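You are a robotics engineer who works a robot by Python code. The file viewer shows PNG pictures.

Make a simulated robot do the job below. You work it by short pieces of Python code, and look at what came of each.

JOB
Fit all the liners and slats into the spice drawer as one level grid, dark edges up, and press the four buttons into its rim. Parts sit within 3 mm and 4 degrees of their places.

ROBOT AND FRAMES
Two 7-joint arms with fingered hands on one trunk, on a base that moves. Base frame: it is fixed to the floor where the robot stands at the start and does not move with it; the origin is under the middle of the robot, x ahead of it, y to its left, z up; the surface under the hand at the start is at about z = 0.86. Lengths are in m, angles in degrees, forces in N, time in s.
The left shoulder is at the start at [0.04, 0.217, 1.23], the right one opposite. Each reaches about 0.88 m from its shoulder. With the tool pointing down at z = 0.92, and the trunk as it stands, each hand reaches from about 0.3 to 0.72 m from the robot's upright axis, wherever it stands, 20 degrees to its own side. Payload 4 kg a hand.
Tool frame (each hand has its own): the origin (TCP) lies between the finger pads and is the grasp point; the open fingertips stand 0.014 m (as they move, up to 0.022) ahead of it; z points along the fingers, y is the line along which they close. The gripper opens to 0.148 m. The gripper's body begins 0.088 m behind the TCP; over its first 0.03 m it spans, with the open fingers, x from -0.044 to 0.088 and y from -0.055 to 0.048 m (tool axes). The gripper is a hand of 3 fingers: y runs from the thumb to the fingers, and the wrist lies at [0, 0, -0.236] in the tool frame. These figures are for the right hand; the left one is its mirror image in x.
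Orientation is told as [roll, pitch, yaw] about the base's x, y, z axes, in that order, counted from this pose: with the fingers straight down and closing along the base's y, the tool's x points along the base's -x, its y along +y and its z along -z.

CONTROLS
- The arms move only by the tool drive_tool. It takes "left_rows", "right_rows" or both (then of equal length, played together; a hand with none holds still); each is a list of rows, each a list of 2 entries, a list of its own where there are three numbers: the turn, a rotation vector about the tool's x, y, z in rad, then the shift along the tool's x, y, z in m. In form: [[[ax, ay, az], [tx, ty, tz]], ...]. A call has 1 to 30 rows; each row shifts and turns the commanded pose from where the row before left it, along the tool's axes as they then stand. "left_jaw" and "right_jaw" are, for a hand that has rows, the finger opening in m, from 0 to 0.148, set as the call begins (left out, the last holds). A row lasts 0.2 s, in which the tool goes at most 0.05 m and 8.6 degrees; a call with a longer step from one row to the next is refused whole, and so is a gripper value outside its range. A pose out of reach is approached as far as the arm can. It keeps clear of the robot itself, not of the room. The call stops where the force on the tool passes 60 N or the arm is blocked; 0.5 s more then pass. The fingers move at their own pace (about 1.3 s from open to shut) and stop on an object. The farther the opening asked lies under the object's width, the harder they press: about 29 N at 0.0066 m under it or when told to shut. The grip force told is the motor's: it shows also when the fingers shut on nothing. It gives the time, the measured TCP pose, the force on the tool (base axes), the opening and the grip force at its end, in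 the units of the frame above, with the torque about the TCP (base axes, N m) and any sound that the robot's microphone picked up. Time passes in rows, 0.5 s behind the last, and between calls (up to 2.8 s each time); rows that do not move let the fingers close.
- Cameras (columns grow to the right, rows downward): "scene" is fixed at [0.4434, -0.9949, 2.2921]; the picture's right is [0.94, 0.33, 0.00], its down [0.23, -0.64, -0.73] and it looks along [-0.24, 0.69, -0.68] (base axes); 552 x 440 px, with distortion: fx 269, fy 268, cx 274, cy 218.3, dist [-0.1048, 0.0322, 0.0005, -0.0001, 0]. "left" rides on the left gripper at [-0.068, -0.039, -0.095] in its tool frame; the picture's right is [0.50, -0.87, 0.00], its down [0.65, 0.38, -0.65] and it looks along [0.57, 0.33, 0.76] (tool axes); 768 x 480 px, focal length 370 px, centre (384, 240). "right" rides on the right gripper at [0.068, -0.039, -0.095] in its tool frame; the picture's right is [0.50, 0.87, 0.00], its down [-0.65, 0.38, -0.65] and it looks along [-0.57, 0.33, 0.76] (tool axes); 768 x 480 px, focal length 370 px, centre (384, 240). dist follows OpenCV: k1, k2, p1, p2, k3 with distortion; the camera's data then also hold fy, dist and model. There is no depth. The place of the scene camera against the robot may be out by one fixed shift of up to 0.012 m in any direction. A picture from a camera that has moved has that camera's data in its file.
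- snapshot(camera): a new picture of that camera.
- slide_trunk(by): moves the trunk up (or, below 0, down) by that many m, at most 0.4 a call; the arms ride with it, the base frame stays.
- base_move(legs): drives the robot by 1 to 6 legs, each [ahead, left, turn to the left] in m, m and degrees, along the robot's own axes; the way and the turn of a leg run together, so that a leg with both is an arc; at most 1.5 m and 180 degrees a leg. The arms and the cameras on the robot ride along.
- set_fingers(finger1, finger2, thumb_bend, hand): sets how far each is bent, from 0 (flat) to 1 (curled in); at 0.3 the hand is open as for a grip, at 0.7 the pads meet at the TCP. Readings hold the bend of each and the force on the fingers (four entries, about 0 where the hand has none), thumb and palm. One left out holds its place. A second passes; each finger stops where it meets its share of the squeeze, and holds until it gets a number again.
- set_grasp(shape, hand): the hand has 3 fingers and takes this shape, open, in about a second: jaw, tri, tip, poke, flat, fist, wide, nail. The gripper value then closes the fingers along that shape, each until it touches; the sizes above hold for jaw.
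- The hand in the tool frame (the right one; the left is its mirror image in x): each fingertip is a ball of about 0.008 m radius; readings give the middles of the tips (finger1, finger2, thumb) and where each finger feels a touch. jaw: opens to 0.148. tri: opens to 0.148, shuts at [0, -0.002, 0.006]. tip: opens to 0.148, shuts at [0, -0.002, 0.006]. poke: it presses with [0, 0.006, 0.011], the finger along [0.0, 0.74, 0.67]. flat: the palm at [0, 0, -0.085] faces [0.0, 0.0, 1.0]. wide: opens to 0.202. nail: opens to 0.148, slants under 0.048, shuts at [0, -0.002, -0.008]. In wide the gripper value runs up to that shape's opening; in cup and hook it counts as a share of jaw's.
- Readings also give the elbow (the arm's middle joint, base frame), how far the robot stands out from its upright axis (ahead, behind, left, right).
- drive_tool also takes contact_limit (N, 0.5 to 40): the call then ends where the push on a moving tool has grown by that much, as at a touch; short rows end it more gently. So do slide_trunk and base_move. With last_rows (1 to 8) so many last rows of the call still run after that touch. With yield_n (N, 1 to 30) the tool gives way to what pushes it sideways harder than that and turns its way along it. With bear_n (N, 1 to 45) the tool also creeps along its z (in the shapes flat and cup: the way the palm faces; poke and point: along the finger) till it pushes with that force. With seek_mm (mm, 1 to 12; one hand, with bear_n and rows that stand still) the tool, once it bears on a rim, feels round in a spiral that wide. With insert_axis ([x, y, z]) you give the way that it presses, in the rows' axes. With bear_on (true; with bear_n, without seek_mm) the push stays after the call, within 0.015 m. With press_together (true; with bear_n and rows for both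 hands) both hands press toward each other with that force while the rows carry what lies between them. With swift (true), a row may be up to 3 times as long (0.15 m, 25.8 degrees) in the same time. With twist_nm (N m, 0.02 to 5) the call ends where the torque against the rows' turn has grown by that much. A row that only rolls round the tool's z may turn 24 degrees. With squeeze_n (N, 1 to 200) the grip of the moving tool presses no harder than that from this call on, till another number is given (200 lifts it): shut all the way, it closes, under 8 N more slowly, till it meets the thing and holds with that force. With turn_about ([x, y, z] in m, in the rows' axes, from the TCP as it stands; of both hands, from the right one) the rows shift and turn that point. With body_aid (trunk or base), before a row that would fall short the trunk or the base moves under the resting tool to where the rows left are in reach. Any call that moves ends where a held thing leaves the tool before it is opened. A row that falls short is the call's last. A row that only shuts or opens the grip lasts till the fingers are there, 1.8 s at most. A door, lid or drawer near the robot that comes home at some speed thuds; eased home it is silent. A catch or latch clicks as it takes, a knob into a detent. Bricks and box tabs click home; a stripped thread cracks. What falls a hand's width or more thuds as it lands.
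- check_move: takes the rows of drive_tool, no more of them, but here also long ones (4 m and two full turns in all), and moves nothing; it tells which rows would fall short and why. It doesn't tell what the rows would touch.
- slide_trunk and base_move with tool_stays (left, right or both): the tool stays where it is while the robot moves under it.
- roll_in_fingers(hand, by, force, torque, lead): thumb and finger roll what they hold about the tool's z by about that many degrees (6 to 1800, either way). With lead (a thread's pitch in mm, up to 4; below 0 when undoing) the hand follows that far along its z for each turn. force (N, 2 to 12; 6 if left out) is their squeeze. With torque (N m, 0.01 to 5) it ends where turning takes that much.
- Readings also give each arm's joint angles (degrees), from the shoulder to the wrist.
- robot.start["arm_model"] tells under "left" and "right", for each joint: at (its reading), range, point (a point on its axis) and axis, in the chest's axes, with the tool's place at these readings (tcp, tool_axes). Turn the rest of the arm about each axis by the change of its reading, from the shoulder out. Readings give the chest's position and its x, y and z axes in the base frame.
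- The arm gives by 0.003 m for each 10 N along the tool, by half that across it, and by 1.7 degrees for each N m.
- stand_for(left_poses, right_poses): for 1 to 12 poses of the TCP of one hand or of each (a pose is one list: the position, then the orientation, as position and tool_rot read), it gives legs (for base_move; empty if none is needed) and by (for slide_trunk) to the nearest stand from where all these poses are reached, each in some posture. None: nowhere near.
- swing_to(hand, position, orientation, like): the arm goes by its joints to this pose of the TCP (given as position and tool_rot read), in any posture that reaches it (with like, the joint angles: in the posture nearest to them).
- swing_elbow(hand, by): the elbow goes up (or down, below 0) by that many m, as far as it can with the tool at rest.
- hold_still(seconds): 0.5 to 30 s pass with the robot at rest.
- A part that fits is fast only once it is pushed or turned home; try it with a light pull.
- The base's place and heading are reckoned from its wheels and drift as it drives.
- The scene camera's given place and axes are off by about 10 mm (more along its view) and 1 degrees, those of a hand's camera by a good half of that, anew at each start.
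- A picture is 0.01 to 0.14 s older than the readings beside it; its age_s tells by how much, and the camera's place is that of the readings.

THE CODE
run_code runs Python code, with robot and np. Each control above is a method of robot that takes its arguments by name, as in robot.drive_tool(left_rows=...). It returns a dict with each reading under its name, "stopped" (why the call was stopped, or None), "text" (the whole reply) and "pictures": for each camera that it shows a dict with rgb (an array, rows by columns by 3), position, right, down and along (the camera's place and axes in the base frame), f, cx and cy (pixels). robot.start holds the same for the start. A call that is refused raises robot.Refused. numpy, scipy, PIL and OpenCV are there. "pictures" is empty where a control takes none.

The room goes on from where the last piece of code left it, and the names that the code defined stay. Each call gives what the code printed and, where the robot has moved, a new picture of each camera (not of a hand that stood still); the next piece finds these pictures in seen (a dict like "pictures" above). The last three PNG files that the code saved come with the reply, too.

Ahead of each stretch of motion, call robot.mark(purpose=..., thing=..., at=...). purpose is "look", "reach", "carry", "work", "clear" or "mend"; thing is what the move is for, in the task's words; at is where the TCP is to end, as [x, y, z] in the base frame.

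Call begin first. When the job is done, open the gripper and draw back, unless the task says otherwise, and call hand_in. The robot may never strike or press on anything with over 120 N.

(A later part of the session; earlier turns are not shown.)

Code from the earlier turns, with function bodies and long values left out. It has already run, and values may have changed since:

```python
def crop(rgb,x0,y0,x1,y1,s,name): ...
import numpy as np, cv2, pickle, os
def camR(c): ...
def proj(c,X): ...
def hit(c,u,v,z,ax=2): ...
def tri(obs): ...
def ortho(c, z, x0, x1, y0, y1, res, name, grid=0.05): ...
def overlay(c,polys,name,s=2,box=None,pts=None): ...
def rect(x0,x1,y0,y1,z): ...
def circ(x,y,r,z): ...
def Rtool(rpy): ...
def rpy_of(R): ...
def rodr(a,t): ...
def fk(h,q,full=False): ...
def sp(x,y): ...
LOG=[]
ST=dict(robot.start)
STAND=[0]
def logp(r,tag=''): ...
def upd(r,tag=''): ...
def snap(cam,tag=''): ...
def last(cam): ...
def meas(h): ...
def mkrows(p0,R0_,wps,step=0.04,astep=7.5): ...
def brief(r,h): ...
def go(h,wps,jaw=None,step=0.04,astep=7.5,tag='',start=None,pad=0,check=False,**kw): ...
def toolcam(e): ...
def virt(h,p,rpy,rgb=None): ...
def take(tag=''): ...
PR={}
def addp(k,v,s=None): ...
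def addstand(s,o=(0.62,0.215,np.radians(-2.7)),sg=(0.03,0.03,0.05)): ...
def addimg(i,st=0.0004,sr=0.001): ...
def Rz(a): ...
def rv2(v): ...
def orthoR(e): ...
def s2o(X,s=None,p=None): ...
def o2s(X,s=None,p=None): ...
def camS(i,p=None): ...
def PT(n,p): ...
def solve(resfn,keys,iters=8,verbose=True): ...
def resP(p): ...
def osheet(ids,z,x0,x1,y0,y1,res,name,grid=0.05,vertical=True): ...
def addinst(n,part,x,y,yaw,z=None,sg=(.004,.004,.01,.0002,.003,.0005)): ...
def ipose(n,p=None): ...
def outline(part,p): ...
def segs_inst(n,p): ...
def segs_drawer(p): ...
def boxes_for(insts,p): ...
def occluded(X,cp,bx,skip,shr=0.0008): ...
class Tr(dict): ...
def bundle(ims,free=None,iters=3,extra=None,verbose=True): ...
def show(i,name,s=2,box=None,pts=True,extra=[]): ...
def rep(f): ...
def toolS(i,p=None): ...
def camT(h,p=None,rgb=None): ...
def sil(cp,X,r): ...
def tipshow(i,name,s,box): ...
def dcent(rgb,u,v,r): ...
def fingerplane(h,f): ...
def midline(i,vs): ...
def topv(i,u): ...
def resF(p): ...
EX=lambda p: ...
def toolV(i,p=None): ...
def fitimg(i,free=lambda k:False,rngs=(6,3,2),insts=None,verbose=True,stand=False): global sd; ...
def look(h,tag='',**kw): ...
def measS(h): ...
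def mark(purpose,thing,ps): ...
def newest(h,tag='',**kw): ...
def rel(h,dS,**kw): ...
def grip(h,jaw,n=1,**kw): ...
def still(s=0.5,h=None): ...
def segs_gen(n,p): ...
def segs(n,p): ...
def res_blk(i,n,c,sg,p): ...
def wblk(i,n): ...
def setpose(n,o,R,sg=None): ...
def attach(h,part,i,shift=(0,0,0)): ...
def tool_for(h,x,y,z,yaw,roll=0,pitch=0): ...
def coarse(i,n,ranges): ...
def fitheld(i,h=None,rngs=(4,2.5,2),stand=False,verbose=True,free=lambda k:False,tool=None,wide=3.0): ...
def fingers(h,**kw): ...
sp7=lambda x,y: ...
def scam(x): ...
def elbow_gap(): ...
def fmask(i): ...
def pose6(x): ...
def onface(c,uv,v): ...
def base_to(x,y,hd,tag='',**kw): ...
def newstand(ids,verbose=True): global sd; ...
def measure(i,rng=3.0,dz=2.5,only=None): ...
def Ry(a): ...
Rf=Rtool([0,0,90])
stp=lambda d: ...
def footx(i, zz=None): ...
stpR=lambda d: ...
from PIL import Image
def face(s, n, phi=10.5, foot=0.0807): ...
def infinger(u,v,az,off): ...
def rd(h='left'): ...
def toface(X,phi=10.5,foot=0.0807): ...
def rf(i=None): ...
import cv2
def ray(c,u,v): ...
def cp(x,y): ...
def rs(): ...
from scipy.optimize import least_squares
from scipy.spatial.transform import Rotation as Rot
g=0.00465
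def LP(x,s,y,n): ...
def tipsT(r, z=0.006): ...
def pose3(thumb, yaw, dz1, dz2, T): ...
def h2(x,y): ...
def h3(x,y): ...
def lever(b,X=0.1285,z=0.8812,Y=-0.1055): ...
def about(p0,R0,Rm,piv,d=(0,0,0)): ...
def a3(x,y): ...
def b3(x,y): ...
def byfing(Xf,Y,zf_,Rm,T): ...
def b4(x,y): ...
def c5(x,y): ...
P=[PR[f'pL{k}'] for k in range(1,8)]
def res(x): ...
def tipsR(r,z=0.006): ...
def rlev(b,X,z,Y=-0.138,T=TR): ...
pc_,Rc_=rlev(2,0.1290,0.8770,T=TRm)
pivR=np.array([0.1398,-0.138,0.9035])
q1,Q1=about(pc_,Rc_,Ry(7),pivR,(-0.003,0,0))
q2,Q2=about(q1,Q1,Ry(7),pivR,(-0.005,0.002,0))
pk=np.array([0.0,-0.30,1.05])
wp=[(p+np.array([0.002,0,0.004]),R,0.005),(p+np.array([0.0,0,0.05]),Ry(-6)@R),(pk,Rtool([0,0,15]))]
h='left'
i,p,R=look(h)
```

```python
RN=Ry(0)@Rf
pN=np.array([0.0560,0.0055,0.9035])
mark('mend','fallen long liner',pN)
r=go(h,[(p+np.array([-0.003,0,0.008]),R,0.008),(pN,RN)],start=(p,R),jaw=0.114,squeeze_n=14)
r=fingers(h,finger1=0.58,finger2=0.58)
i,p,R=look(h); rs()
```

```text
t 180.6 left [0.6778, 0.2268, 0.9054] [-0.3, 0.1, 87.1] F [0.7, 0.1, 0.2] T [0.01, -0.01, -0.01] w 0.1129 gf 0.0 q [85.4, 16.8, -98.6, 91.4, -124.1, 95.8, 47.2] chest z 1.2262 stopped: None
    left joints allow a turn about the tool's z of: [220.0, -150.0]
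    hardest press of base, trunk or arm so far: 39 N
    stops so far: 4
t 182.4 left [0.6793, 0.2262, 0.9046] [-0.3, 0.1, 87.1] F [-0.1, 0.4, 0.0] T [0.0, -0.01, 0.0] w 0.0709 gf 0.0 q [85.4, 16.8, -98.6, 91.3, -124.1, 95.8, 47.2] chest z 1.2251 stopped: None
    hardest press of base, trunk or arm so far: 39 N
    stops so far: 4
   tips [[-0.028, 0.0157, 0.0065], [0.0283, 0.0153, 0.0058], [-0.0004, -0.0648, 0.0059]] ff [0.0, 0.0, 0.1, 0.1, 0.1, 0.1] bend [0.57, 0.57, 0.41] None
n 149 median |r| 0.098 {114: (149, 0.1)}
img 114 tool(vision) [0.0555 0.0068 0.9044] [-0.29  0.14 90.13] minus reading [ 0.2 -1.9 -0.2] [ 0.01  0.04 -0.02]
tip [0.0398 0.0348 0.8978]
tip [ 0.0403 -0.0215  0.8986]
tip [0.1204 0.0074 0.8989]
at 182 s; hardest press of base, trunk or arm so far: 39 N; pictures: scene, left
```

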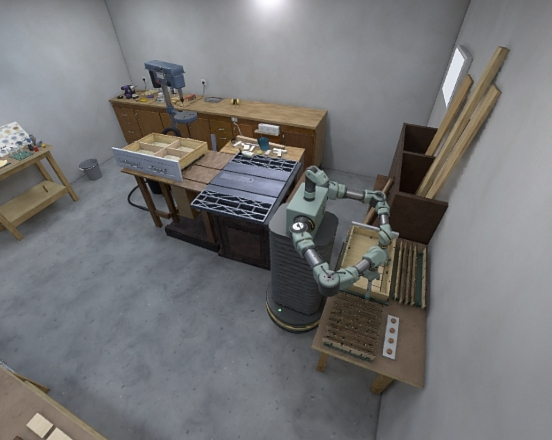

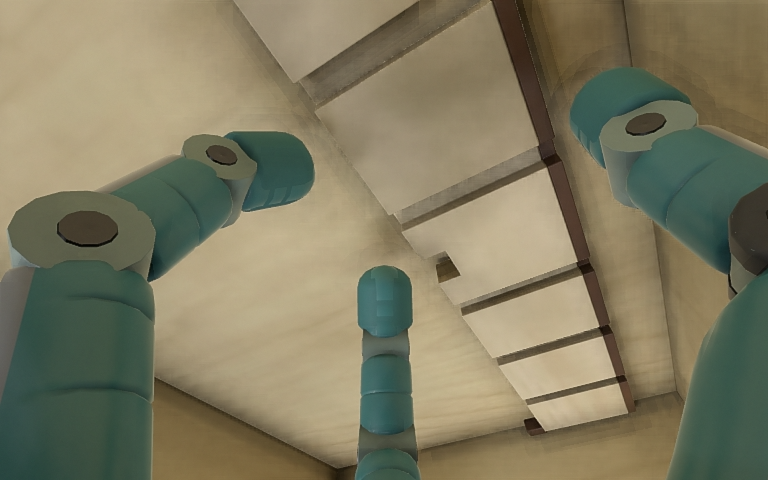

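```python
c=camS(i)
print('bottom',[np.round(hit(c,*uv,0.8832),4) for uv in [(295,82),(316,112),(390,215),(402,231),(462,315),(546,431)]])
print('top',[np.round(hit(c,*uv,0.8832),4) for uv in [(556,137),(562,160),(594,270),(636,411)]])
Tn=np.array([[-0.026,0.015,0.006],[0.026,0.015,0.006],[0,-0.058,0.006]])
def npose(b,Xf,zf_,Y=0.0055,T=Tn):
    Rm=Ry(-b)@Rf
    return byfing(Xf,Y,zf_,Rm,T),Rm
for bb in (52,55,58,62):
    wp=[npose(0,0.043,0.881),npose(bb/2,0.046,0.883),npose(bb,0.048,0.884),npose(bb,0.096,0.884)]
    rr=go(h,wp,start=(p,R),check=True)
```

```text
bottom [array([0.0528, 0.0511, 0.8832]), array([0.0526, 0.0412, 0.8832]), array([ 0.0523, -0.003 ,  0.8832]), array([ 0.0524, -0.0119,  0.8832]), array([ 0.0519, -0.0714,  0.8832]), array([ 0.0512, -0.2266,  0.8832])]
top [array([ 0.1117, -0.0033,  0.8832]), array([ 0.1114, -0.0125,  0.8832]), array([ 0.1109, -0.072 ,  0.8832]), array([ 0.1101, -0.2264,  0.8832])]
11 left hand would fall short: row 9 (row 9: joint 3, 5 at its end (1 is at the shoulder); short by 0.002 m and 6.0 degrees; another posture of the arm reaches the last pose; with body_aid the robot looks for a place from which the rows are in reach)
left fingertips at the last pose, as now bent (base frame): [[0.72, 0.25, 0.882], [0.716, 0.194, 0.882], [0.768, 0.219, 0.946]]
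11 left hand would fall short: row 8, 9 (row 8: joint 3, 5 at its end (1 is at the shoulder); short by 0.001 m and 5.0 degrees; another posture of the arm reaches the last pose; with body_aid the robot looks for a place from which the rows are in reach)
left fingertips at the last pose, as now bent (base frame): [[0.72, 0.25, 0.882], [0.717, 0.194, 0.882], [0.765, 0.219, 0.948]]
11 left hand would fall short: row 8, 9 (row 8: joint 3, 5 at its end (1 is at the shoulder); short by 0.002 m and 8.0 degrees; another posture of the arm reaches the last pose; with body_aid the robot looks for a place from which the rows are in reach)
left fingertips at the last pose, as now bent (base frame): [[0.72, 0.25, 0.882], [0.717, 0.194, 0.882], [0.761, 0.219, 0.951]]
13 left hand would fall short: row 9, 10, 11 (row 9: joint 3, 5 at its end (1 is at the shoulder); short by 0.002 m and 7.0 degrees; another posture of the arm reaches the last pose; with body_aid the robot looks for a place from which the rows are in reach)
left fingertips at the last pose, as now bent (base frame): [[0.72, 0.25, 0.882], [0.717, 0.194, 0.882], [0.756, 0.22, 0.953]]
at 182 s; hardest press of base, trunk or arm so far: 39 N; pictures: scene
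```

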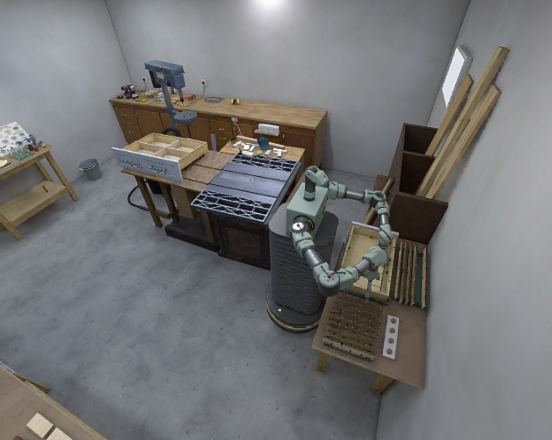

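```python
AM=robot.start['arm_model']
for hh in ('left','right'):
    print(hh)
    m=AM[hh]
    print(m.keys() if isinstance(m,dict) else type(m))
    print(m)
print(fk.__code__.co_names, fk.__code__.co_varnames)
print(fk('left',ST['left_joint angles'],True))
print(ST['chest position'],ST['left_position'],ST['left_elbow'])
```

```text
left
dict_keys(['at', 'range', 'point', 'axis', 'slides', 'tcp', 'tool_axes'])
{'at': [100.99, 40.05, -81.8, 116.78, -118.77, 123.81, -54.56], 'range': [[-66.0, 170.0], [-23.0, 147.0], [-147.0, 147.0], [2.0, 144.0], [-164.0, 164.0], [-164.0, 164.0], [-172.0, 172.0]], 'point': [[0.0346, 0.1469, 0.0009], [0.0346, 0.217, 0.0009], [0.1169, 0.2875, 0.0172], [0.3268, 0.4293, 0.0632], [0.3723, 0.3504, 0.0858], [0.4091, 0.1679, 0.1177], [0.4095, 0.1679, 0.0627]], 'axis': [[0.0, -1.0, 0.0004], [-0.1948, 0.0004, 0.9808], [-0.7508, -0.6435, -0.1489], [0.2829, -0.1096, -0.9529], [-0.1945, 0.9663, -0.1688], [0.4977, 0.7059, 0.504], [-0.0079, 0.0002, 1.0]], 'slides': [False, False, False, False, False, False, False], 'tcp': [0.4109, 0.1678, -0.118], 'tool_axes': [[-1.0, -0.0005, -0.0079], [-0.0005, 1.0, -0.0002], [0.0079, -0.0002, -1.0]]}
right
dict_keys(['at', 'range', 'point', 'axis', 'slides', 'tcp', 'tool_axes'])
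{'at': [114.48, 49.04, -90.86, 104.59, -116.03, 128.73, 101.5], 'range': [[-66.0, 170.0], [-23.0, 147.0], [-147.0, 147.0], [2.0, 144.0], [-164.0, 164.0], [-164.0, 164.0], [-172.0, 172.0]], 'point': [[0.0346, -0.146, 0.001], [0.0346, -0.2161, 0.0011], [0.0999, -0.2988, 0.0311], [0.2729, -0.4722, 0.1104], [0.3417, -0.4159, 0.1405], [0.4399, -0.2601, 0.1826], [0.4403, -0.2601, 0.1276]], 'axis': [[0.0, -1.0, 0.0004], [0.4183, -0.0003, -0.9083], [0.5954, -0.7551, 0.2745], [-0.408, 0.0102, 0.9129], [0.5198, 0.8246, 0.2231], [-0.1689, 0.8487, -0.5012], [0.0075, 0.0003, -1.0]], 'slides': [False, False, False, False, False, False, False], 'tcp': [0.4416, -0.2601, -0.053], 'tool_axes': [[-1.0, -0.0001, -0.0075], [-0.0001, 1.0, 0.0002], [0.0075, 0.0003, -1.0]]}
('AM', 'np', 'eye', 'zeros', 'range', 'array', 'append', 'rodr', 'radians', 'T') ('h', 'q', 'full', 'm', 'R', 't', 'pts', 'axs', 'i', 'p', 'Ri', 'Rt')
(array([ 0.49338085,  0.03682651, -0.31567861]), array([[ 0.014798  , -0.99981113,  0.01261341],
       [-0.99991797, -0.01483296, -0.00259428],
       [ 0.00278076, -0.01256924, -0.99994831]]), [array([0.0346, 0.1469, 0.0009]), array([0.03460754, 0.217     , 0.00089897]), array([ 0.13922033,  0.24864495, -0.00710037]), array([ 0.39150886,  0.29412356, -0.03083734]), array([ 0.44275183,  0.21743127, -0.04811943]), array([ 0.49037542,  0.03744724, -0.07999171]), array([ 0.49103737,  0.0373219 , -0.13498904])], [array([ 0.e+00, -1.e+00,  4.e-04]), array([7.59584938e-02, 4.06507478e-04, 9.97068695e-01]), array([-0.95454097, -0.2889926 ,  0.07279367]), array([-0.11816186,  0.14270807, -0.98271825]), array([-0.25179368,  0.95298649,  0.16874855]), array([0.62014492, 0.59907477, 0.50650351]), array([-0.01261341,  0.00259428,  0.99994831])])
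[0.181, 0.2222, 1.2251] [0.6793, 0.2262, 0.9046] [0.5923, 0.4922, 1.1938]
at 182 s; hardest press of base, trunk or arm so far: 39 N; pictures: none, as the robot has not moved
```

```python
def chestS(dz=0,dx=0,dy=0,dh=0):
    # chest pose in scene frame
    cp_=np.array(ST['chest position'],float); A=np.array(ST['chest axes'],float).T
    a=PR[f's{STAND[0]}_a']
    Rso=Rz(-a)
    c=o2s(cp_); Rc=Rso@A
    b=o2s(np.array([ST['robot x, y, heading'][0],ST['robot x, y, heading'][1],0.]))
    Rd=Rz(np.radians(dh))
    c=b+Rd@(c-b)+np.array([dx,dy,dz]); return c,Rd@Rc
def fkS(hh,q,ch):
    t,Rt,pts,axs=fk(hh,q,True)
    return ch[0]+ch[1]@t, ch[1]@Rt, [ch[0]+ch[1]@x for x in pts]
ch=chestS(); a_,b_,c_=fkS('left',ST['left_joint angles'],ch); print(a_,rpy_of(b_),measS('left')[0],rpy_of(measS('left')[1]))
RNG=np.array(AM['left']['range'])
def ik(hh,pt,Rt,q0,ch,margin=6,wq=0.002):
    q0=np.array(q0,float)
    def f(q):
        a,b,_=fkS(hh,q,ch)
        return np.concatenate([(a-pt)*1000,Rot.from_matrix(b@Rt.T).as_rotvec()*300,(q-q0)*wq*10])
    lo,hi=RNG[:,0]+margin,RNG[:,1]-margin
    s=least_squares(f,np.clip(q0,lo+0.01,hi-0.01),bounds=(lo,hi))
    r=f(s.x); return s.x,np.linalg.norm(r[:3]),np.degrees(np.linalg.norm(r[3:6])/300)
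def trypath(hh,poses,q0,ch,verbose=False):
    q=np.array(q0,float); worst=0; out=[]
    for pt,Rt in poses:
        q,e,ea=ik(hh,pt,Rt,q,ch); worst=max(worst,e+ea*5); out.append(q)
        if verbose: print(np.round(q),round(e,1),round(ea,1),np.round(fkS(hh,q,ch)[2][3],3))
    return worst,out
poses=[npose(b,0.043+b/11000,0.882) for b in range(0,56,11)]+[npose(55,x_,0.884) for x_ in (0.07,0.096)]
trypath('left',poses,ST['left_joint angles'],ch,True)
for dz in (-0.15,-0.1,-0.05,0.05,0.1):
    w,o=trypath('left',poses,ST['left_joint angles'],chestS(dz)); print(dz,round(w,1),np.round(o[0]),np.round(o[5]),np.round(o[-1]))
```

```text
[0.05022033 0.00972329 0.90714669] [-4.49553891e-01  8.67751488e-02  9.01811264e+01] [0.05533231 0.0087421  0.9046    ] [-0.3         0.1        90.14799039]
[  84.   15.  -99.   87. -124.   94.   45.] 0.0 0.0 [-0.047  0.258  1.18 ]
[  84.   17. -100.   98. -137.   93.   58.] 0.0 0.0 [-0.049  0.272  1.181]
[  84.   18. -104.  108. -152.   94.   69.] 0.0 0.0 [-0.051  0.276  1.179]
[  95.   12. -123.  115. -158.   85.   95.] 0.0 0.0 [-0.042  0.24   1.241]
[ 107.   -4. -141.  116. -158.   78.  121.] 11.5 3.7 [-0.051  0.145  1.308]
[ 107.  -11. -141.  115. -158.   87.  123.] 32.8 9.7 [-0.061  0.1    1.31 ]
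[ 107.   -9. -141.  111. -158.   84.  120.] 30.0 9.4 [-0.056  0.116  1.306]
[ 105.   -6. -141.  107. -158.   80.  117.] 26.9 8.9 [-0.051  0.131  1.299]
-0.15 7.0 [  99.   16.  -95.   90. -115.  107.   40.] [ 130.   -8. -141.  131. -158.   80.  133.] [ 126.   -3. -141.  123. -158.   76.  125.]
-0.1 31.9 [  94.   16.  -96.   90. -118.  102.   42.] [ 122.  -10. -141.  127. -158.   84.  131.] [ 119.   -5. -141.  119. -158.   78.  123.]
-0.05 56.8 [  89.   16.  -98.   89. -121.   98.   44.] [ 115.  -11. -141.  121. -158.   86.  127.] [ 113.   -6. -141.  113. -158.   80.  120.]
0.05 103.9 [  78.   14. -101.   84. -127.   90.   46.] [ 100.  -11. -141.  107. -158.   86.  119.] [  98.   -7. -141.   99. -158.   79.  114.]
0.1 123.5 [  73.   13. -102.   78. -129.   86.   45.] [  92.  -10. -141.   99. -158.   84.  114.] [  90.   -7. -141.   90. -158.   76.  111.]
at 182 s; hardest press of base, trunk or arm so far: 39 N; pictures: none, as the robot has not moved
```

```python
import itertools,time
poses=[npose(b,0.043+b/11000,0.882) for b in (0,14,28,42,56)]+[npose(56,0.096,0.884),npose(30,0.121,0.882)]
res_=[]
t0=time.time()
for dz,dx,dy,dh in itertools.product((0,-0.08,-0.16),(0,-0.06,-0.12),(-0.2,-0.1,0,0.1),(0,)):
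    ch=chestS(dz,dx,dy,dh)
    w,o=trypath('left',poses,ST['left_joint angles'],ch)
    res_.append((round(w,1),dz,dx,dy,dh,np.round(o[0]),np.round(o[4])))
for r_ in sorted(res_,key=lambda r:r[0])[:20]: print(r_)
print(time.time()-t0)
```

```text
(np.float64(0.0), -0.08, -0.06, 0.1, 0, array([  91.,   -5.,  -97.,   56., -117.,  102.,   29.]), array([ 111.,  -15., -137.,  104., -158.,   83.,  119.]))
(np.float64(0.0), -0.16, 0, 0.1, 0, array([  99.,    1.,  -93.,   75., -115.,  108.,   40.]), array([ 117.,   -9., -122.,  118., -158.,  100.,  107.]))
(np.float64(0.0), -0.16, -0.06, 0.1, 0, array([  99.,   -5.,  -96.,   55., -114.,  109.,   24.]), array([ 113.,   -5., -122.,  108., -158.,   93.,  100.]))
(np.float64(0.1), -0.16, -0.12, 0, 0, array([  99.,    3.,  -98.,   47., -114.,  110.,    9.]), array([ 118.,    5., -135.,  109., -158.,   74.,  108.]))
(np.float64(2.6), -0.16, -0.06, 0, 0, array([ 100.,   11.,  -96.,   72., -114.,  108.,   26.]), array([ 126.,   -2., -141.,  121., -158.,   75.,  124.]))
(np.float64(6.0), -0.16, 0, 0, 0, array([ 100.,   16.,  -94.,   89., -115.,  107.,   39.]), array([ 131.,   -9., -141.,  132., -158.,   80.,  134.]))
(np.float64(7.8), -0.08, -0.12, 0.1, 0, array([  88.,  -17.,  -91.,   20., -124.,  106.,    4.]), array([ 105.,  -10., -134.,   92., -158.,   77.,  108.]))
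(np.float64(10.1), -0.16, -0.12, 0.1, 0, array([  96.,  -17.,  -90.,   20., -124.,  115.,   -0.]), array([ 108.,   -3., -120.,   96., -158.,   87.,   91.]))
(np.float64(13.2), -0.08, 0, 0.1, 0, array([  91.,    1.,  -96.,   76., -119.,  102.,   44.]), array([ 113.,  -17., -134.,  114., -158.,   91.,  121.]))
(np.float64(15.8), 0, -0.12, 0.1, 0, array([  80.,  -17.,  -90.,   19., -125.,   97.,    8.]), array([  97.,  -15., -141.,   84., -158.,   73.,  113.]))
(np.float64(24.0), -0.16, -0.12, -0.1, 0, array([ 100.,   17.,  -99.,   58., -113.,  108.,    7.]), array([ 123.,   18., -141.,  115., -158.,   65.,  106.]))
(np.float64(26.7), -0.08, -0.12, 0, 0, array([  91.,    3.,  -98.,   48., -116.,  102.,   13.]), array([ 112.,   -1., -141.,  103., -158.,   70.,  114.]))
(np.float64(28.4), 0, -0.06, 0.1, 0, array([  83.,   -6.,  -98.,   52., -120.,   95.,   30.]), array([ 101.,  -17., -141.,   95., -158.,   80.,  118.]))
(np.float64(34.9), -0.16, -0.12, -0.2, 0, array([ 101.,   28., -101.,   61., -113.,  108.,   -1.]), array([ 120.,   40., -135.,  116., -158.,   60.,   87.]))
(np.float64(40.1), -0.08, -0.06, 0, 0, array([  92.,   11.,  -98.,   73., -117.,  101.,   30.]), array([ 116.,   -5., -141.,  114., -158.,   78.,  120.]))
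(np.float64(41.0), -0.16, -0.06, -0.1, 0, array([ 101.,   25.,  -98.,   80., -114.,  107.,   21.]), array([ 127.,   16., -141.,  126., -158.,   72.,  110.]))
(np.float64(46.0), -0.08, 0, 0, 0, array([  92.,   16.,  -97.,   90., -120.,  101.,   43.]), array([ 120.,  -12., -141.,  125., -158.,   86.,  130.]))
(np.float64(52.2), 0, 0, 0.1, 0, array([  83.,   -0.,  -98.,   73., -123.,   96.,   46.]), array([ 104.,  -17., -138.,  105., -158.,   87.,  120.]))
(np.float64(53.8), -0.16, 0, -0.1, 0, array([ 101.,   30.,  -96.,   97., -115.,  107.,   33.]), array([ 132.,   12., -141.,  137., -158.,   79.,  118.]))
(np.float64(54.8), -0.16, -0.06, -0.2, 0, array([ 102.,   36., -100.,   83., -114.,  107.,   12.]), array([ 125.,   44., -136.,  127., -158.,   67.,   86.]))
24.28113579750061
at 182 s; hardest press of base, trunk or arm so far: 39 N; pictures: none, as the robot has not moved
```

```python
for bb in (42,45,47,49):
    wp=[npose(0,0.043,0.881),npose(bb/2,0.046,0.883),npose(bb,0.048,0.886),npose(bb,0.088,0.889),npose(35,0.11,0.882)]
    rr=go(h,wp,start=(p,R),check=True,astep=4)
for dz in (0,-0.05,-0.1,-0.13):
    best=0
    for bb in range(40,62,2):
        poses=[npose(b,0.043+b/11000,0.884) for b in (0,bb*0.3,bb*0.6,bb*0.8,bb)]
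        w,o=trypath('left',poses,ST['left_joint angles'],chestS(dz))
        if w<1: best=bb; ob=o
        else: break
    print(dz,best,np.round(ob[-1]) if best else None)
```

```text
17 every row is in reach
left fingertips at the last pose, as now bent (base frame): [[0.733, 0.249, 0.88], [0.73, 0.193, 0.88], [0.798, 0.217, 0.927]]
18 every row is in reach
left fingertips at the last pose, as now bent (base frame): [[0.733, 0.249, 0.88], [0.73, 0.193, 0.88], [0.798, 0.217, 0.926]]
18 left hand would fall short: row 13 (row 13: joint 3, 5 at its end (1 is at the shoulder); short by 0.002 m and 4.0 degrees; another posture of the arm reaches the last pose; with body_aid the robot looks for a place from which the rows are in reach)
left fingertips at the last pose, as now bent (base frame): [[0.734, 0.249, 0.88], [0.731, 0.193, 0.88], [0.798, 0.217, 0.926]]
21 left hand would fall short: row 15 (row 15: joint 3, 5 at its end (1 is at the shoulder); short by 0.001 m and 3.0 degrees; another posture of the arm reaches the last pose; with body_aid the robot looks for a place from which the rows are in reach)
left fingertips at the last pose, as now bent (base frame): [[0.733, 0.249, 0.88], [0.73, 0.193, 0.88], [0.798, 0.217, 0.927]]
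0 0 None
-0.05 42 [ 113.   -0. -139.  122. -158.   77.  121.]
-0.1 46 [ 117.    2. -134.  127. -158.   83.  118.]
-0.13 50 [ 123.   -1. -137.  129. -158.   82.  123.]
at 182 s; hardest press of base, trunk or arm so far: 39 N; pictures: scene
```

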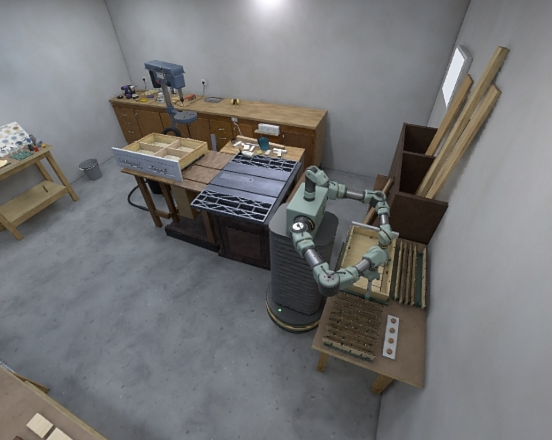

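```python
pr,Rr=measS('right')
q,e,ea=ik('right',pr,Rr,ST['right_joint angles'],chestS(-0.15)); print(np.round(q),e,ea)
mark('mend','fallen long liner',p)
r=robot.slide_trunk(by=-0.15,tool_stays='both'); upd(r); brief(r,'left'); print(ST['right_position'],ST['right_joint angles'],ST['left_elbow'],ST['right_elbow'])
i,p,R=look(h); rs()
for bb in (52,55):
    wp=[npose(0,0.043,0.881),npose(bb/2,0.046,0.883),npose(bb,0.048,0.884),npose(bb,0.096,0.884),npose(30,0.12,0.882)]
    rr=go(h,wp,start=(p,R),check=True,astep=4)
```

```text
[ 120.   48.  -94.  100. -115.  131.   80.] 0.00419849686923233 0.0007181105180357214
t 185.3 left [0.6788, 0.2265, 0.9072] [-0.3, 0.1, 87.1] F [-0.4, 0.3, 0.8] T [0.0, 0.01, 0.0] w 0.0709 gf 0.2 q [100.8, 17.4, -94.2, 92.2, -114.3, 107.2, 40.9] chest z 1.0799 stopped: None
    hardest press of base, trunk or arm so far: 39 N
    stops so far: 4
[0.6095, -0.0776, 1.0468] [119.2, 49.1, -93.6, 101.4, -114.5, 130.7, 81.1] [0.5867, 0.4941, 1.1456] [0.4149, -0.265, 1.2087]
n 136 median |r| 0.140 {115: (136, 0.14)}
img 115 tool(vision) [0.0545 0.0063 0.9052] [-0.3   0.15 90.11] minus reading [-0.3 -2.7 -2. ] [-0.    0.05 -0.04]
tip [0.0388 0.0343 0.8986]
tip [ 0.0393 -0.022   0.8994]
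tip [0.1193 0.0069 0.8997]
23 every row is in reach
left fingertips at the last pose, as now bent (base frame): [[0.745, 0.25, 0.881], [0.742, 0.194, 0.881], [0.813, 0.219, 0.921]]
24 every row is in reach
left fingertips at the last pose, as now bent (base frame): [[0.745, 0.25, 0.881], [0.742, 0.194, 0.881], [0.814, 0.219, 0.921]]
at 185 s; hardest press of base, trunk or arm so far: 39 N; pictures: scene
```

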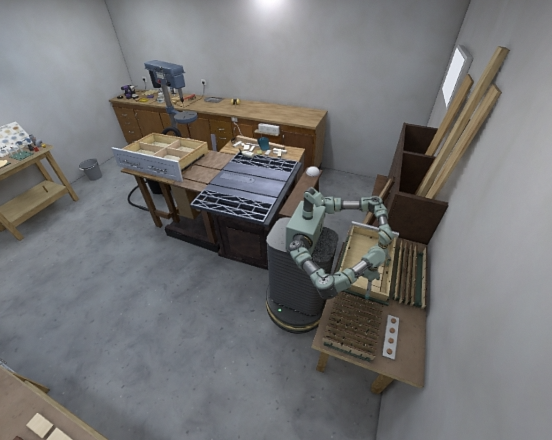

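```python
Tn=np.array(ST['left_fingertips'])
pa,Ra=npose(-1,0.0422,0.892,Y=0.0055,T=Tn); pb,Rb=npose(-1,0.0425,0.8785,Y=0.0055,T=Tn)
mark('mend','fallen long liner',pb)
r=go(h,[(pa,Ra,0.01),(pb,Rb,0.003)],start=(p,R),contact_limit=2.5)
rd(); i,p,R=look(h); rs()
```

```text
t 187.3 left [0.683, 0.2256, 0.8877] [1.0, -0.1, 87.0] F [0.1, 1.3, 0.0] T [0.03, 0.0, -0.02] w 0.0709 gf 0.2 q [98.9, 16.6, -95.1, 90.1, -114.4, 106.3, 39.9] chest z 1.08 stopped: stopped in row 6 (left hand): the force on the tool changed by as much as was asked; the commanded pose now lies on the row's line, as far along as the tool got
    left joints allow a turn about the tool's z of: [210.0, -160.0]
    hardest press of base, trunk or arm so far: 39 N
    stops so far: 4
    stopped in row 6 (left hand): the force on the tool changed by as much as was asked; the commanded pose now lies on the row's line, as far along as the tool got
tips [[-0.028, 0.0157, 0.0065], [0.0273, 0.0168, 0.0054], [-0.0004, -0.0648, 0.0059]] w 0.0709 ff [0.7, 0.2, 0.0, 0.1, 0.2, 0.0] bend [0.57, 0.57, 0.41]
left_touch: [[-0.0297, 0.0124, 0.0142], -, -]
n 100 median |r| 0.134 {116: (100, 0.13)}
img 116 tool(vision) [0.059  0.0061 0.8863] [1.030e+00 1.000e-02 9.009e+01] minus reading [-0.  -2.2 -1.4] [0.03 0.11 0.04]
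tip [0.0432 0.0341 0.8801]
tip [ 0.0422 -0.0212  0.8812]
tip [0.1237 0.0066 0.8793]
touch [0.0463 0.0358 0.8724]
at 187 s; hardest press of base, trunk or arm so far: 39 N; pictures: scene, left
```

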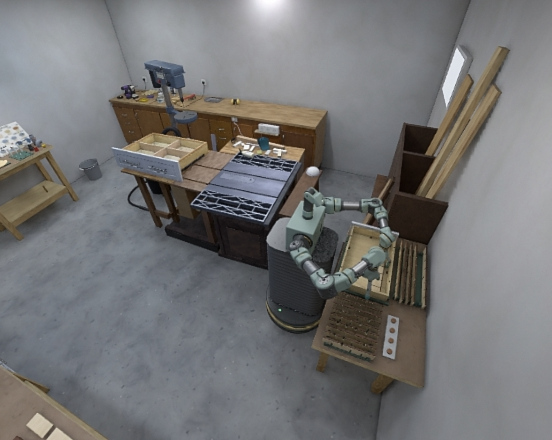

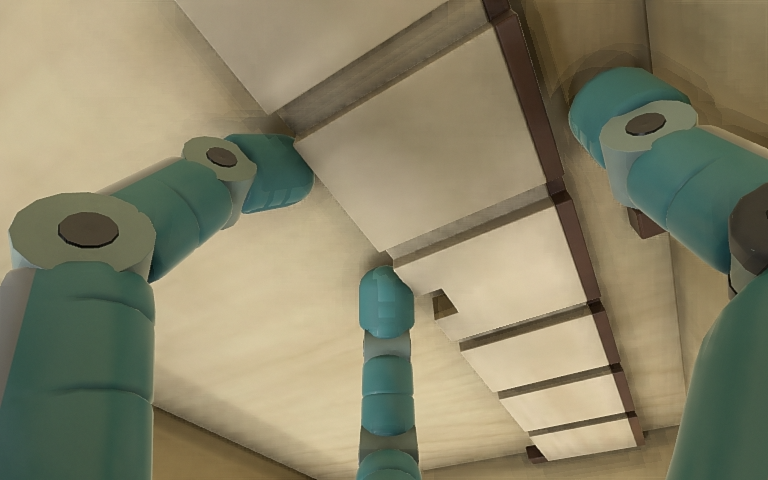

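```python
pa,Ra=npose(-1,0.0468,0.8812,Y=0.0052,T=Tn)
mark('mend','fallen long liner',pa)
r=go(h,[(pa,Ra,0.003)],start=(p,R),squeeze_n=11)
r=fingers(h,thumb_bend=0.55)
rd(); i,p,R=look(h); rs()
```

```text
t 188.3 left [0.686, 0.2242, 0.8876] [0.9, -0.1, 87.0] F [-4.2, 0.0, 0.0] T [-0.02, -0.11, 0.0] w 0.0708 gf 1.4 q [99.0, 16.4, -95.2, 89.5, -114.4, 106.3, 39.5] chest z 1.08 stopped: None
    left joints allow a turn about the tool's z of: [210.0, -160.0]
    hardest press of base, trunk or arm so far: 39 N
    stops so far: 4
t 189.4 left [0.6853, 0.2232, 0.8886] [1.0, -0.2, 87.1] F [0.3, -0.3, 0.4] T [0.02, -0.01, 0.09] w 0.0627 gf 4.5 q [99.0, 16.3, -95.2, 89.3, -114.3, 106.3, 39.5] chest z 1.08 stopped: None
    hardest press of base, trunk or arm so far: 39 N
    stops so far: 4
   tips [[-0.0277, 0.0167, 0.0058], [0.0272, 0.0173, 0.0049], [-0.0001, -0.0558, 0.007]] ff [2.3, 1.6, 0.0, 0.0, 4.2, 0.0] bend [0.56, 0.57, 0.46] [[-0.028, 0.0098, 0.0054], [0.0275, 0.0094, 0.0055], [0.0005, -0.0502, 0.0069]]
tips [[-0.0277, 0.0167, 0.0058], [0.0272, 0.0173, 0.0049], [-0.0001, -0.0558, 0.007]] w 0.0627 ff [2.3, 1.6, 0.0, 0.0, 4.2, 0.0] bend [0.56, 0.57, 0.46]
left_touch: [[-0.028, 0.0098, 0.0054], [0.0275, 0.0094, 0.0055], [0.0005, -0.0502, 0.0069]]
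n 97 median |r| 0.149 {117: (97, 0.15)}
img 117 tool(vision) [0.0606 0.0044 0.8871] [ 9.400e-01 -2.000e-02  9.022e+01] minus reading [-0.9 -1.7 -1.5] [-0.06  0.18  0.07]
tip [0.0437 0.032  0.8816]
tip [ 0.0433 -0.0229  0.8824]
tip [0.1163 0.0047 0.8792]
touch [0.0506 0.0324 0.8818]
touch [ 0.0512 -0.0231  0.8817]
touch [0.1107 0.0041 0.8793]
at 189 s; hardest press of base, trunk or arm so far: 39 N; pictures: scene, left
```

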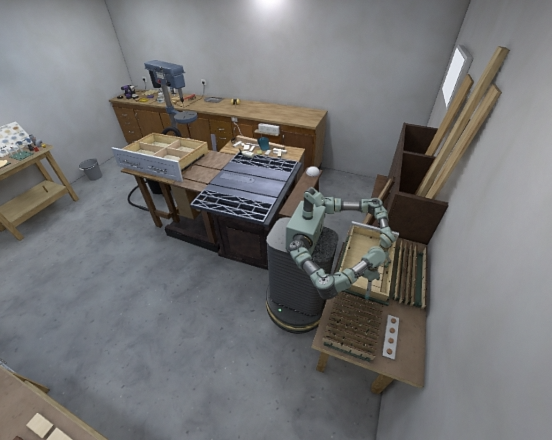

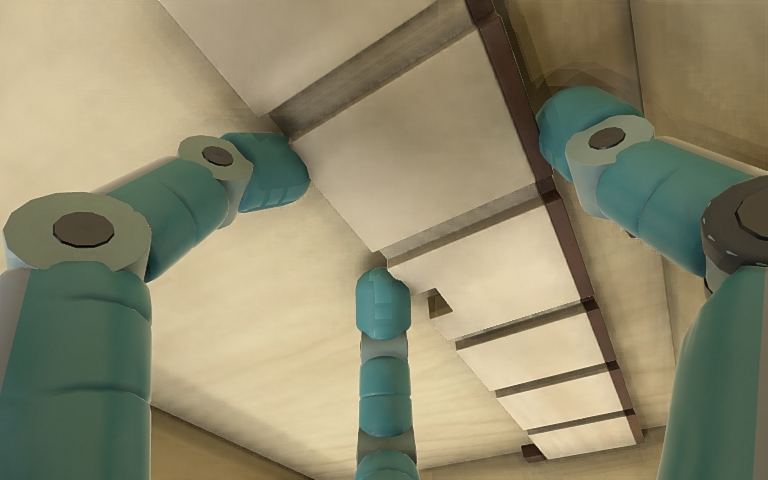

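```python
r=still(1.0,h)
rd(); i,p,R=look(h); rs()
Tn=np.array(ST['left_fingertips'])
if ST['left_finger forces'][4]>8.5:
    pa,Ra=npose(8,0.0475,0.8825,Y=p[1],T=Tn); pb,Rb=npose(22,0.051,0.8835,Y=p[1],T=Tn)
    mark('mend','fallen long liner',pb)
    r=go(h,[(pa,Ra,0.01),(pb,Rb,0.01)],start=(p,R),astep=3)
    rd(); i,p,R=look(h); rs()
```

```text
t 190.4 left [0.6852, 0.2233, 0.8886] [1.0, -0.2, 87.1] F [0.1, 0.1, -1.3] T [0.03, -0.01, 0.06] w 0.0626 gf 3.7 q [99.0, 16.3, -95.2, 89.4, -114.3, 106.3, 39.5] chest z 1.08 stopped: None
    hardest press of base, trunk or arm so far: 39 N
    stops so far: 4
   tips [[-0.0283, 0.0171, 0.0061], [0.0272, 0.0173, 0.0049], [-0.0001, -0.0558, 0.007]] ff [2.6, 1.6, 0.0, 0.0, 4.3, 0.0] bend [0.56, 0.57, 0.46]
tips [[-0.0283, 0.0171, 0.0061], [0.0272, 0.0173, 0.0049], [-0.0001, -0.0558, 0.007]] w 0.0626 ff [2.6, 1.6, 0.0, 0.0, 4.3, 0.0] bend [0.56, 0.57, 0.46]
left_touch: [[-0.0286, 0.0095, 0.0061], [0.0267, 0.0103, 0.0049], [-0.0003, -0.0503, 0.0067]]
n 98 median |r| 0.162 {118: (98, 0.16)}
img 118 tool(vision) [0.0605 0.0045 0.8871] [ 9.100e-01 -4.000e-02  9.025e+01] minus reading [-0.9 -1.7 -1.5] [-0.09  0.16  0.11]
tip [0.0432 0.0327 0.8813]
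tip [ 0.0432 -0.0228  0.8824]
tip [0.1162 0.0048 0.8792]
touch [0.0508 0.033  0.8811]
touch [ 0.0502 -0.0223  0.8823]
touch [0.1107 0.005  0.8796]
at 190 s; hardest press of base, trunk or arm so far: 39 N; pictures: scene
```

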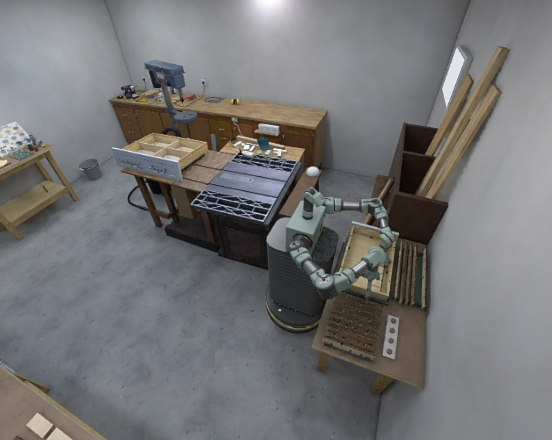

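```python
r=robot.drive_tool(left_rows=[[[0,0,0],[0,-0.001,0.001]]],squeeze_n=29); upd(r)
rd()
r=fingers(h,thumb_bend=0.55)
rd(); i,p,R=look(h); rs()
```

```text
tips [[-0.0266, 0.0172, 0.0066], [0.0283, 0.0162, 0.0072], [-0.0001, -0.0558, 0.007]] w 0.062 ff [2.8, 4.9, 0.1, 0.1, 5.0, 0.1] bend [0.57, 0.56, 0.46]
left_touch: [[-0.0267, 0.0098, 0.0048], [0.0294, 0.011, 0.0117], [0.0004, -0.0503, 0.0072]]
t 192.6 left [0.6858, 0.2237, 0.8896] [1.0, 0.1, 86.8] F [-1.8, 0.4, 3.9] T [-0.22, 0.14, 0.1] w 0.0608 gf 20.0 q [99.0, 16.4, -95.1, 89.0, -114.1, 106.2, 38.9] chest z 1.0817 stopped: None
    hardest press of base, trunk or arm so far: 39 N
    stops so far: 4
   tips [[-0.0282, 0.02, 0.0046], [0.0277, 0.0198, 0.0077], [-0.0002, -0.0501, 0.0079]] ff [9.5, 12.5, 0.1, 0.0, 18.8, 0.0] bend [0.56, 0.55, 0.5] [[-0.0289, 0.0156, 0.0062], [0.0288, 0.0148, 0.01], [0.0, -0.0451, 0.0076]]
tips [[-0.0282, 0.02, 0.0046], [0.0277, 0.0198, 0.0077], [-0.0002, -0.0501, 0.0079]] w 0.0608 ff [9.5, 12.5, 0.1, 0.0, 18.8, 0.0] bend [0.56, 0.55, 0.5]
left_touch: [[-0.0289, 0.0156, 0.0062], [0.0288, 0.0148, 0.01], [0.0, -0.0451, 0.0076]]
n 103 median |r| 0.102 {119: (103, 0.1)}
img 119 tool(vision) [0.063  0.0049 0.8875] [ 1.04  0.25 89.95] minus reading [ 1.  -1.7 -2.1] [0.04 0.15 0.1 ]
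tip [0.0429 0.0331 0.8831]
tip [ 0.043  -0.0228  0.8803]
tip [0.1129 0.005  0.8787]
touch [0.0473 0.0338 0.8814]
touch [ 0.048  -0.0239  0.8779]
touch [0.1079 0.0049 0.8791]
at 193 s; hardest press of base, trunk or arm so far: 39 N; pictures: scene
```

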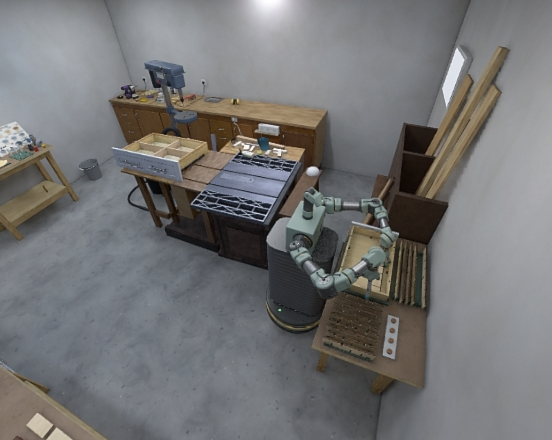

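```python
Tn=np.array(ST['left_fingertips'])
pa,Ra=npose(6,0.0480,0.8822,Y=p[1],T=Tn); pb,Rb=npose(20,0.052,0.8830,Y=p[1],T=Tn)
mark('mend','fallen long liner',pb)
r=go(h,[(pa,Ra,0.003),(pb,Rb,0.01)],start=(p,R),astep=3)
rd(); i,p,R=look(h); rs()
k=snap('right'); crop(k['rgb'],330,150,680,450,4,'/tmp/b.png')
```

```text
t 194.7 left [0.6913, 0.2235, 0.895] [-19.5, -0.5, 87.0] F [-0.2, 1.1, -1.8] T [0.03, 0.05, 0.0] w 0.06 gf 21.6 q [101.0, 18.9, -97.0, 107.6, -132.1, 101.0, 59.0] chest z 1.0799 stopped: None
    left joints allow a turn about the tool's z of: [240.0, -140.0]
    hardest press of base, trunk or arm so far: 39 N
    stops so far: 4
tips [[-0.0286, 0.0159, 0.0054], [0.0268, 0.0169, 0.0067], [0.0, -0.0524, 0.0075]] w 0.06 ff [10.4, 11.5, 0.0, 0.1, 21.1, 0.0] bend [0.57, 0.57, 0.49]
left_touch: [[-0.0276, 0.011, 0.0047], [0.027, 0.0118, 0.0058], [-0.0009, -0.0483, 0.0079]]
n 166 median |r| 0.168 {120: (166, 0.17)}
img 120 tool(vision) [0.0691 0.005  0.8938] [-19.51  -0.42  90.  ] minus reading [ 1.6 -1.7 -1.2] [-0.01  0.08 -0.05]
tip [0.0559 0.0337 0.8836]
tip [ 0.0554 -0.0217  0.8817]
tip [0.121  0.0049 0.9043]
touch [0.0603 0.0327 0.8859]
touch [ 0.0599 -0.0219  0.8842]
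touch [0.1172 0.0059 0.9025]
at 195 s; hardest press of base, trunk or arm so far: 39 N; pictures: scene, left, b.png
```

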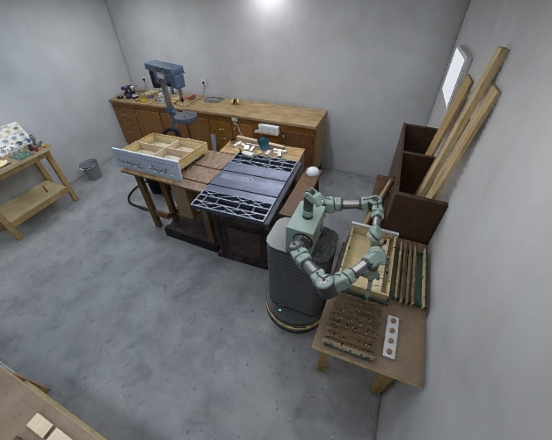

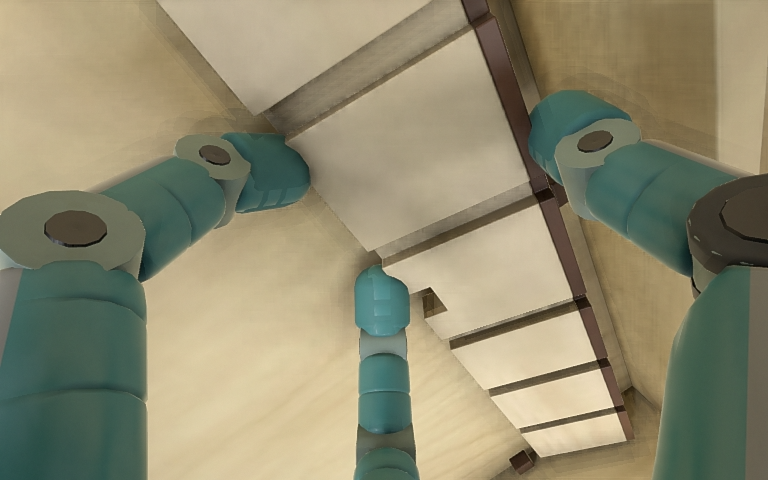

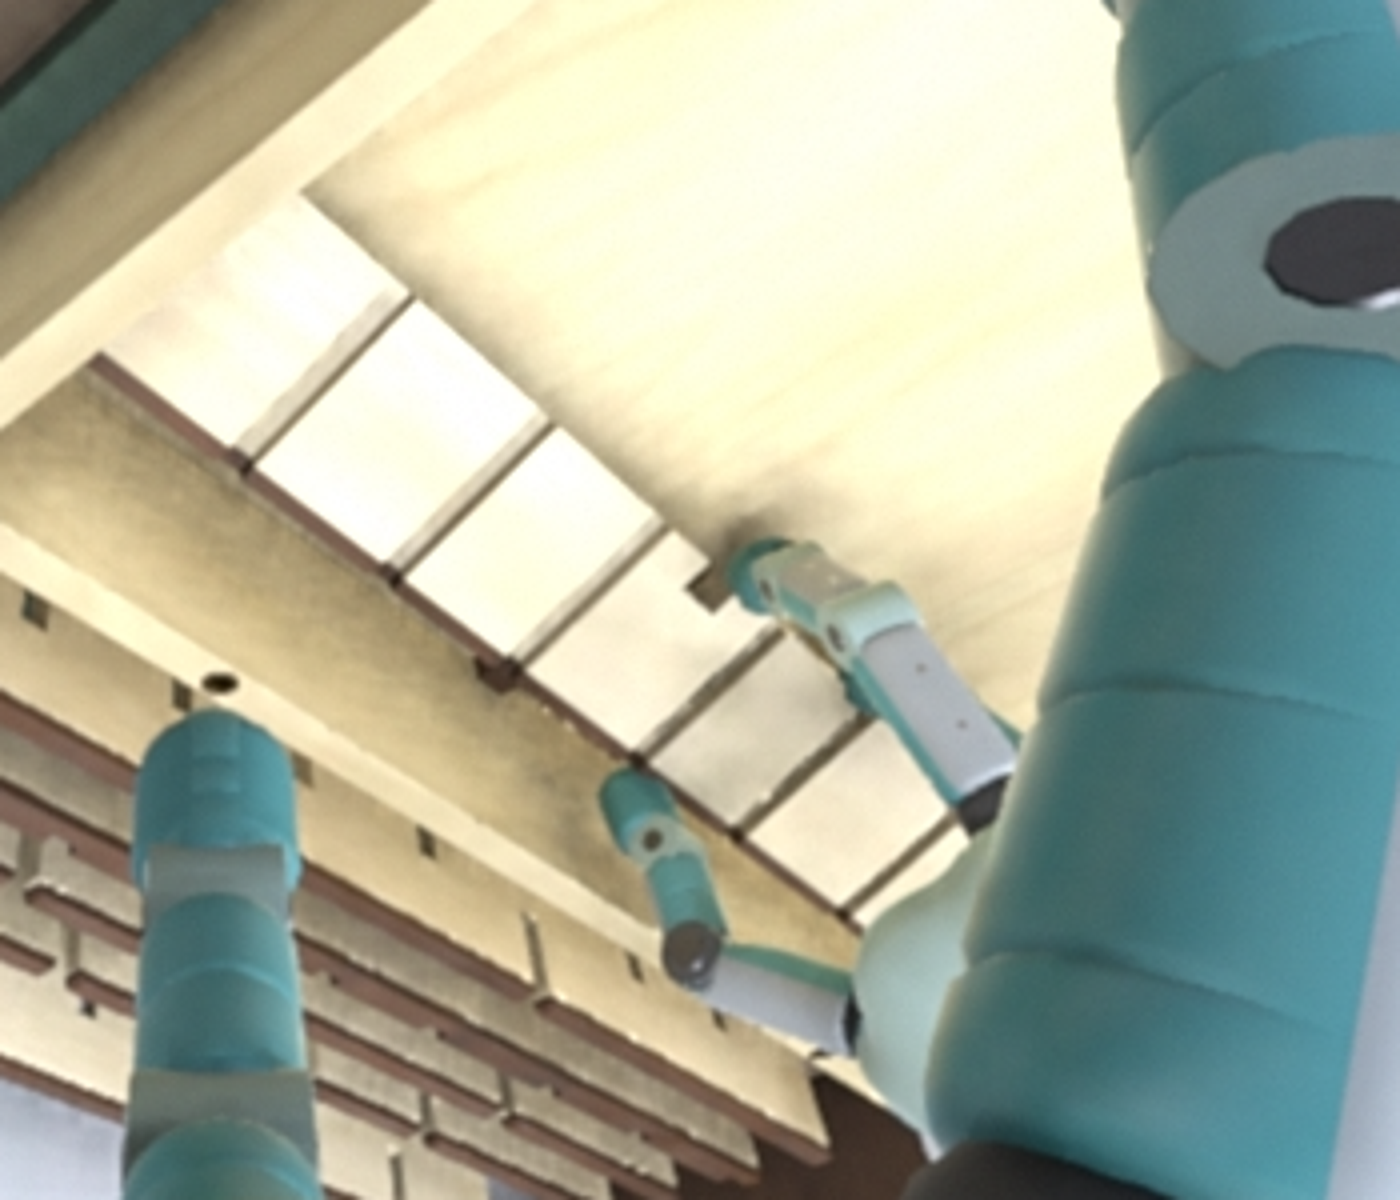

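```python
from scipy.ndimage import map_coordinates, gaussian_filter
def liner_edges():
    # front-face edges of L5 (s from the bottom edge, y, n): land outlines
    E=[]; ys=[-0.2266]+[v for P_ in P for v in (P_-g,P_+g)]+[0.2266]
    for a_,b_ in zip(ys[0::2],ys[1::2]):
        E.append(((0.055,a_+.003,.012),(0.055,b_-.003,.012),'band'))
        if not(a_<-0.038<b_): E.append(((0,a_+.003,.012),(0,b_-.003,.012),'bot'))
        E.append(((0.006,a_,.012),(0.052,a_,.012),'g')); E.append(((0.006,b_,.012),(0.052,b_,.012),'g'))
    return E
def teal(rgb):
    f=rgb.astype(float); m=(f[...,1]>f[...,0]+3)&(f[...,2]>f[...,0]-12)
    return cv2.dilate(m.astype(np.uint8),np.ones((7,7)))>0
def fitliner(ids,x0,rngs=(7,4,2.5)):
    x=np.array(x0[:6],float)
    for rg in rngs:
        obs=[]
        for k in ids:
            c=camS(k); im=gaussian_filter(LOG[k]['rgb'].astype(float).mean(2),0.7); bad=teal(LOG[k]['rgb'])
            for A,B,ty in liner_edges():
                A=np.array(A);B=np.array(B)
                for t in np.linspace(0,1,7):
                    Q=A+(B-A)*t; X0=LP(x,*Q)
                    if (X0-np.array(c['position']))@np.array(c['along'])<0.03: continue
                    u=proj(c,X0); v=proj(c,LP(x,*(Q+(B-A)*0.02)))-u; v/=np.linalg.norm(v); n=np.array([-v[1],v[0]])
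                    if not(8<u[0]<760 and 8<u[1]<472) or bad[int(u[1]),int(u[0])]: continue
                    # polarity: face is brighter than band / groove / shadow
                    ins=Q+np.array([-.002,0,0]) if ty=='band' else Q+np.array([.002,0,0]) if ty=='bot' else Q+np.array([0,.002 if min(abs(Q[1]-np.array(list(np.array(P)+g)+[-0.2266])))<1e-6 else -.002,0])
                    if (proj(c,LP(x,*ins))-u)@n<0: n=-n
                    ss=np.arange(-rg,rg+.01,.25); pr_=map_coordinates(im,[u[1]+ss*n[1],u[0]+ss*n[0]],order=1); d=np.gradient(pr_)*4
                    j=np.argmax(d)
                    if d[j]>4 and 0<j<len(ss)-1: obs.append((c,Q,u+ss[j]*n,n))
        f=lambda x:np.array([(proj(c,LP(x,*Q))-uv)@n for c,Q,uv,n in obs])
        x=least_squares(f,x,loss='cauchy',f_scale=0.6).x
    print('n',len(obs),'med',round(np.median(np.abs(f(x))),2),'foot',np.round(x[:3],4),'phi,pitch,yaw',np.round(np.degrees(x[3:]),2))
    for nm,q in [('foot-',(0,-.236,0)),('foot+',(0,.236,0)),('top-',(.06,-.239,0)),('top+',(.06,.239,0))]: print('  ',nm,np.round(LP(x,*q),4),end='')
    print(); return x
kk=len(LOG)-1; fitimg(kk,verbose=False)
x=fitliner([i,kk],[0.0635,0,0.8755,np.radians(20.5),0,0])
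```

```text
n 277 med 0.26 foot [6.360e-02 4.000e-04 8.736e-01] phi,pitch,yaw [19.5   0.86 -0.44]
   foot- [ 0.0618 -0.2356  0.8701]   foot+ [0.0654 0.2364 0.8772]   top- [ 0.1183 -0.2393  0.8901]   top+ [0.122  0.2386 0.8972]
at 195 s; hardest press of base, trunk or arm so far: 39 N; pictures: none, as the robot has not moved
```

```python
Tn=np.array(ST['left_fingertips'])
pa,Ra=npose(38,0.061,0.8835,Y=p[1],T=Tn); pb,Rb=npose(54,0.072,0.8840,Y=p[1],T=Tn)
mark('mend','fallen long liner',pb)
r=go(h,[(pa,Ra,0.01),(pb,Rb,0.01)],start=(p,R),astep=3)
rd(); i,p,R=look(h); rs(); print(ST['left_elbow'])
k=snap('right'); crop(k['rgb'],330,150,680,450,4,'/tmp/b.png')
```

```text
t 197.8 left [0.7002, 0.2235, 0.9016] [-54.3, -0.1, 86.9] F [0.2, 1.4, -2.5] T [0.12, 0.07, 0.1] w 0.0595 gf 20.9 q [120.0, 3.6, -131.9, 128.4, -163.9, 91.6, 113.2] chest z 1.0801 stopped: None
    left joints allow a turn about the tool's z of: [310.0, -60.0]
    hardest press of base, trunk or arm so far: 39 N
    stops so far: 4
tips [[-0.0286, 0.0159, 0.0054], [0.0263, 0.0166, 0.0058], [0.0, -0.0524, 0.0075]] w 0.0595 ff [10.2, 11.8, 0.1, 0.0, 19.7, 0.0] bend [0.57, 0.57, 0.49]
left_touch: [[-0.0277, 0.0114, 0.0097], [0.027, 0.0127, 0.0076], [0.0003, -0.0474, 0.0078]]
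n 391 median |r| 0.575 {122: (391, 0.57)}
img 122 tool(vision) [0.0773 0.004  0.9011] [-54.15  -0.1   89.93] minus reading [ 1.  -3.1 -0.5] [ 0.15  0.   -0.02]
tip [0.0724 0.0327 0.8851]
tip [ 0.0723 -0.0222  0.8842]
tip [0.1141 0.0039 0.9392]
touch [0.0786 0.0318 0.8863]
touch [ 0.076  -0.0229  0.8863]
touch [0.1114 0.0036 0.935 ]
[0.5541, 0.4178, 1.2458]
at 198 s; hardest press of base, trunk or arm so far: 39 N; pictures: scene, left, b.png
```

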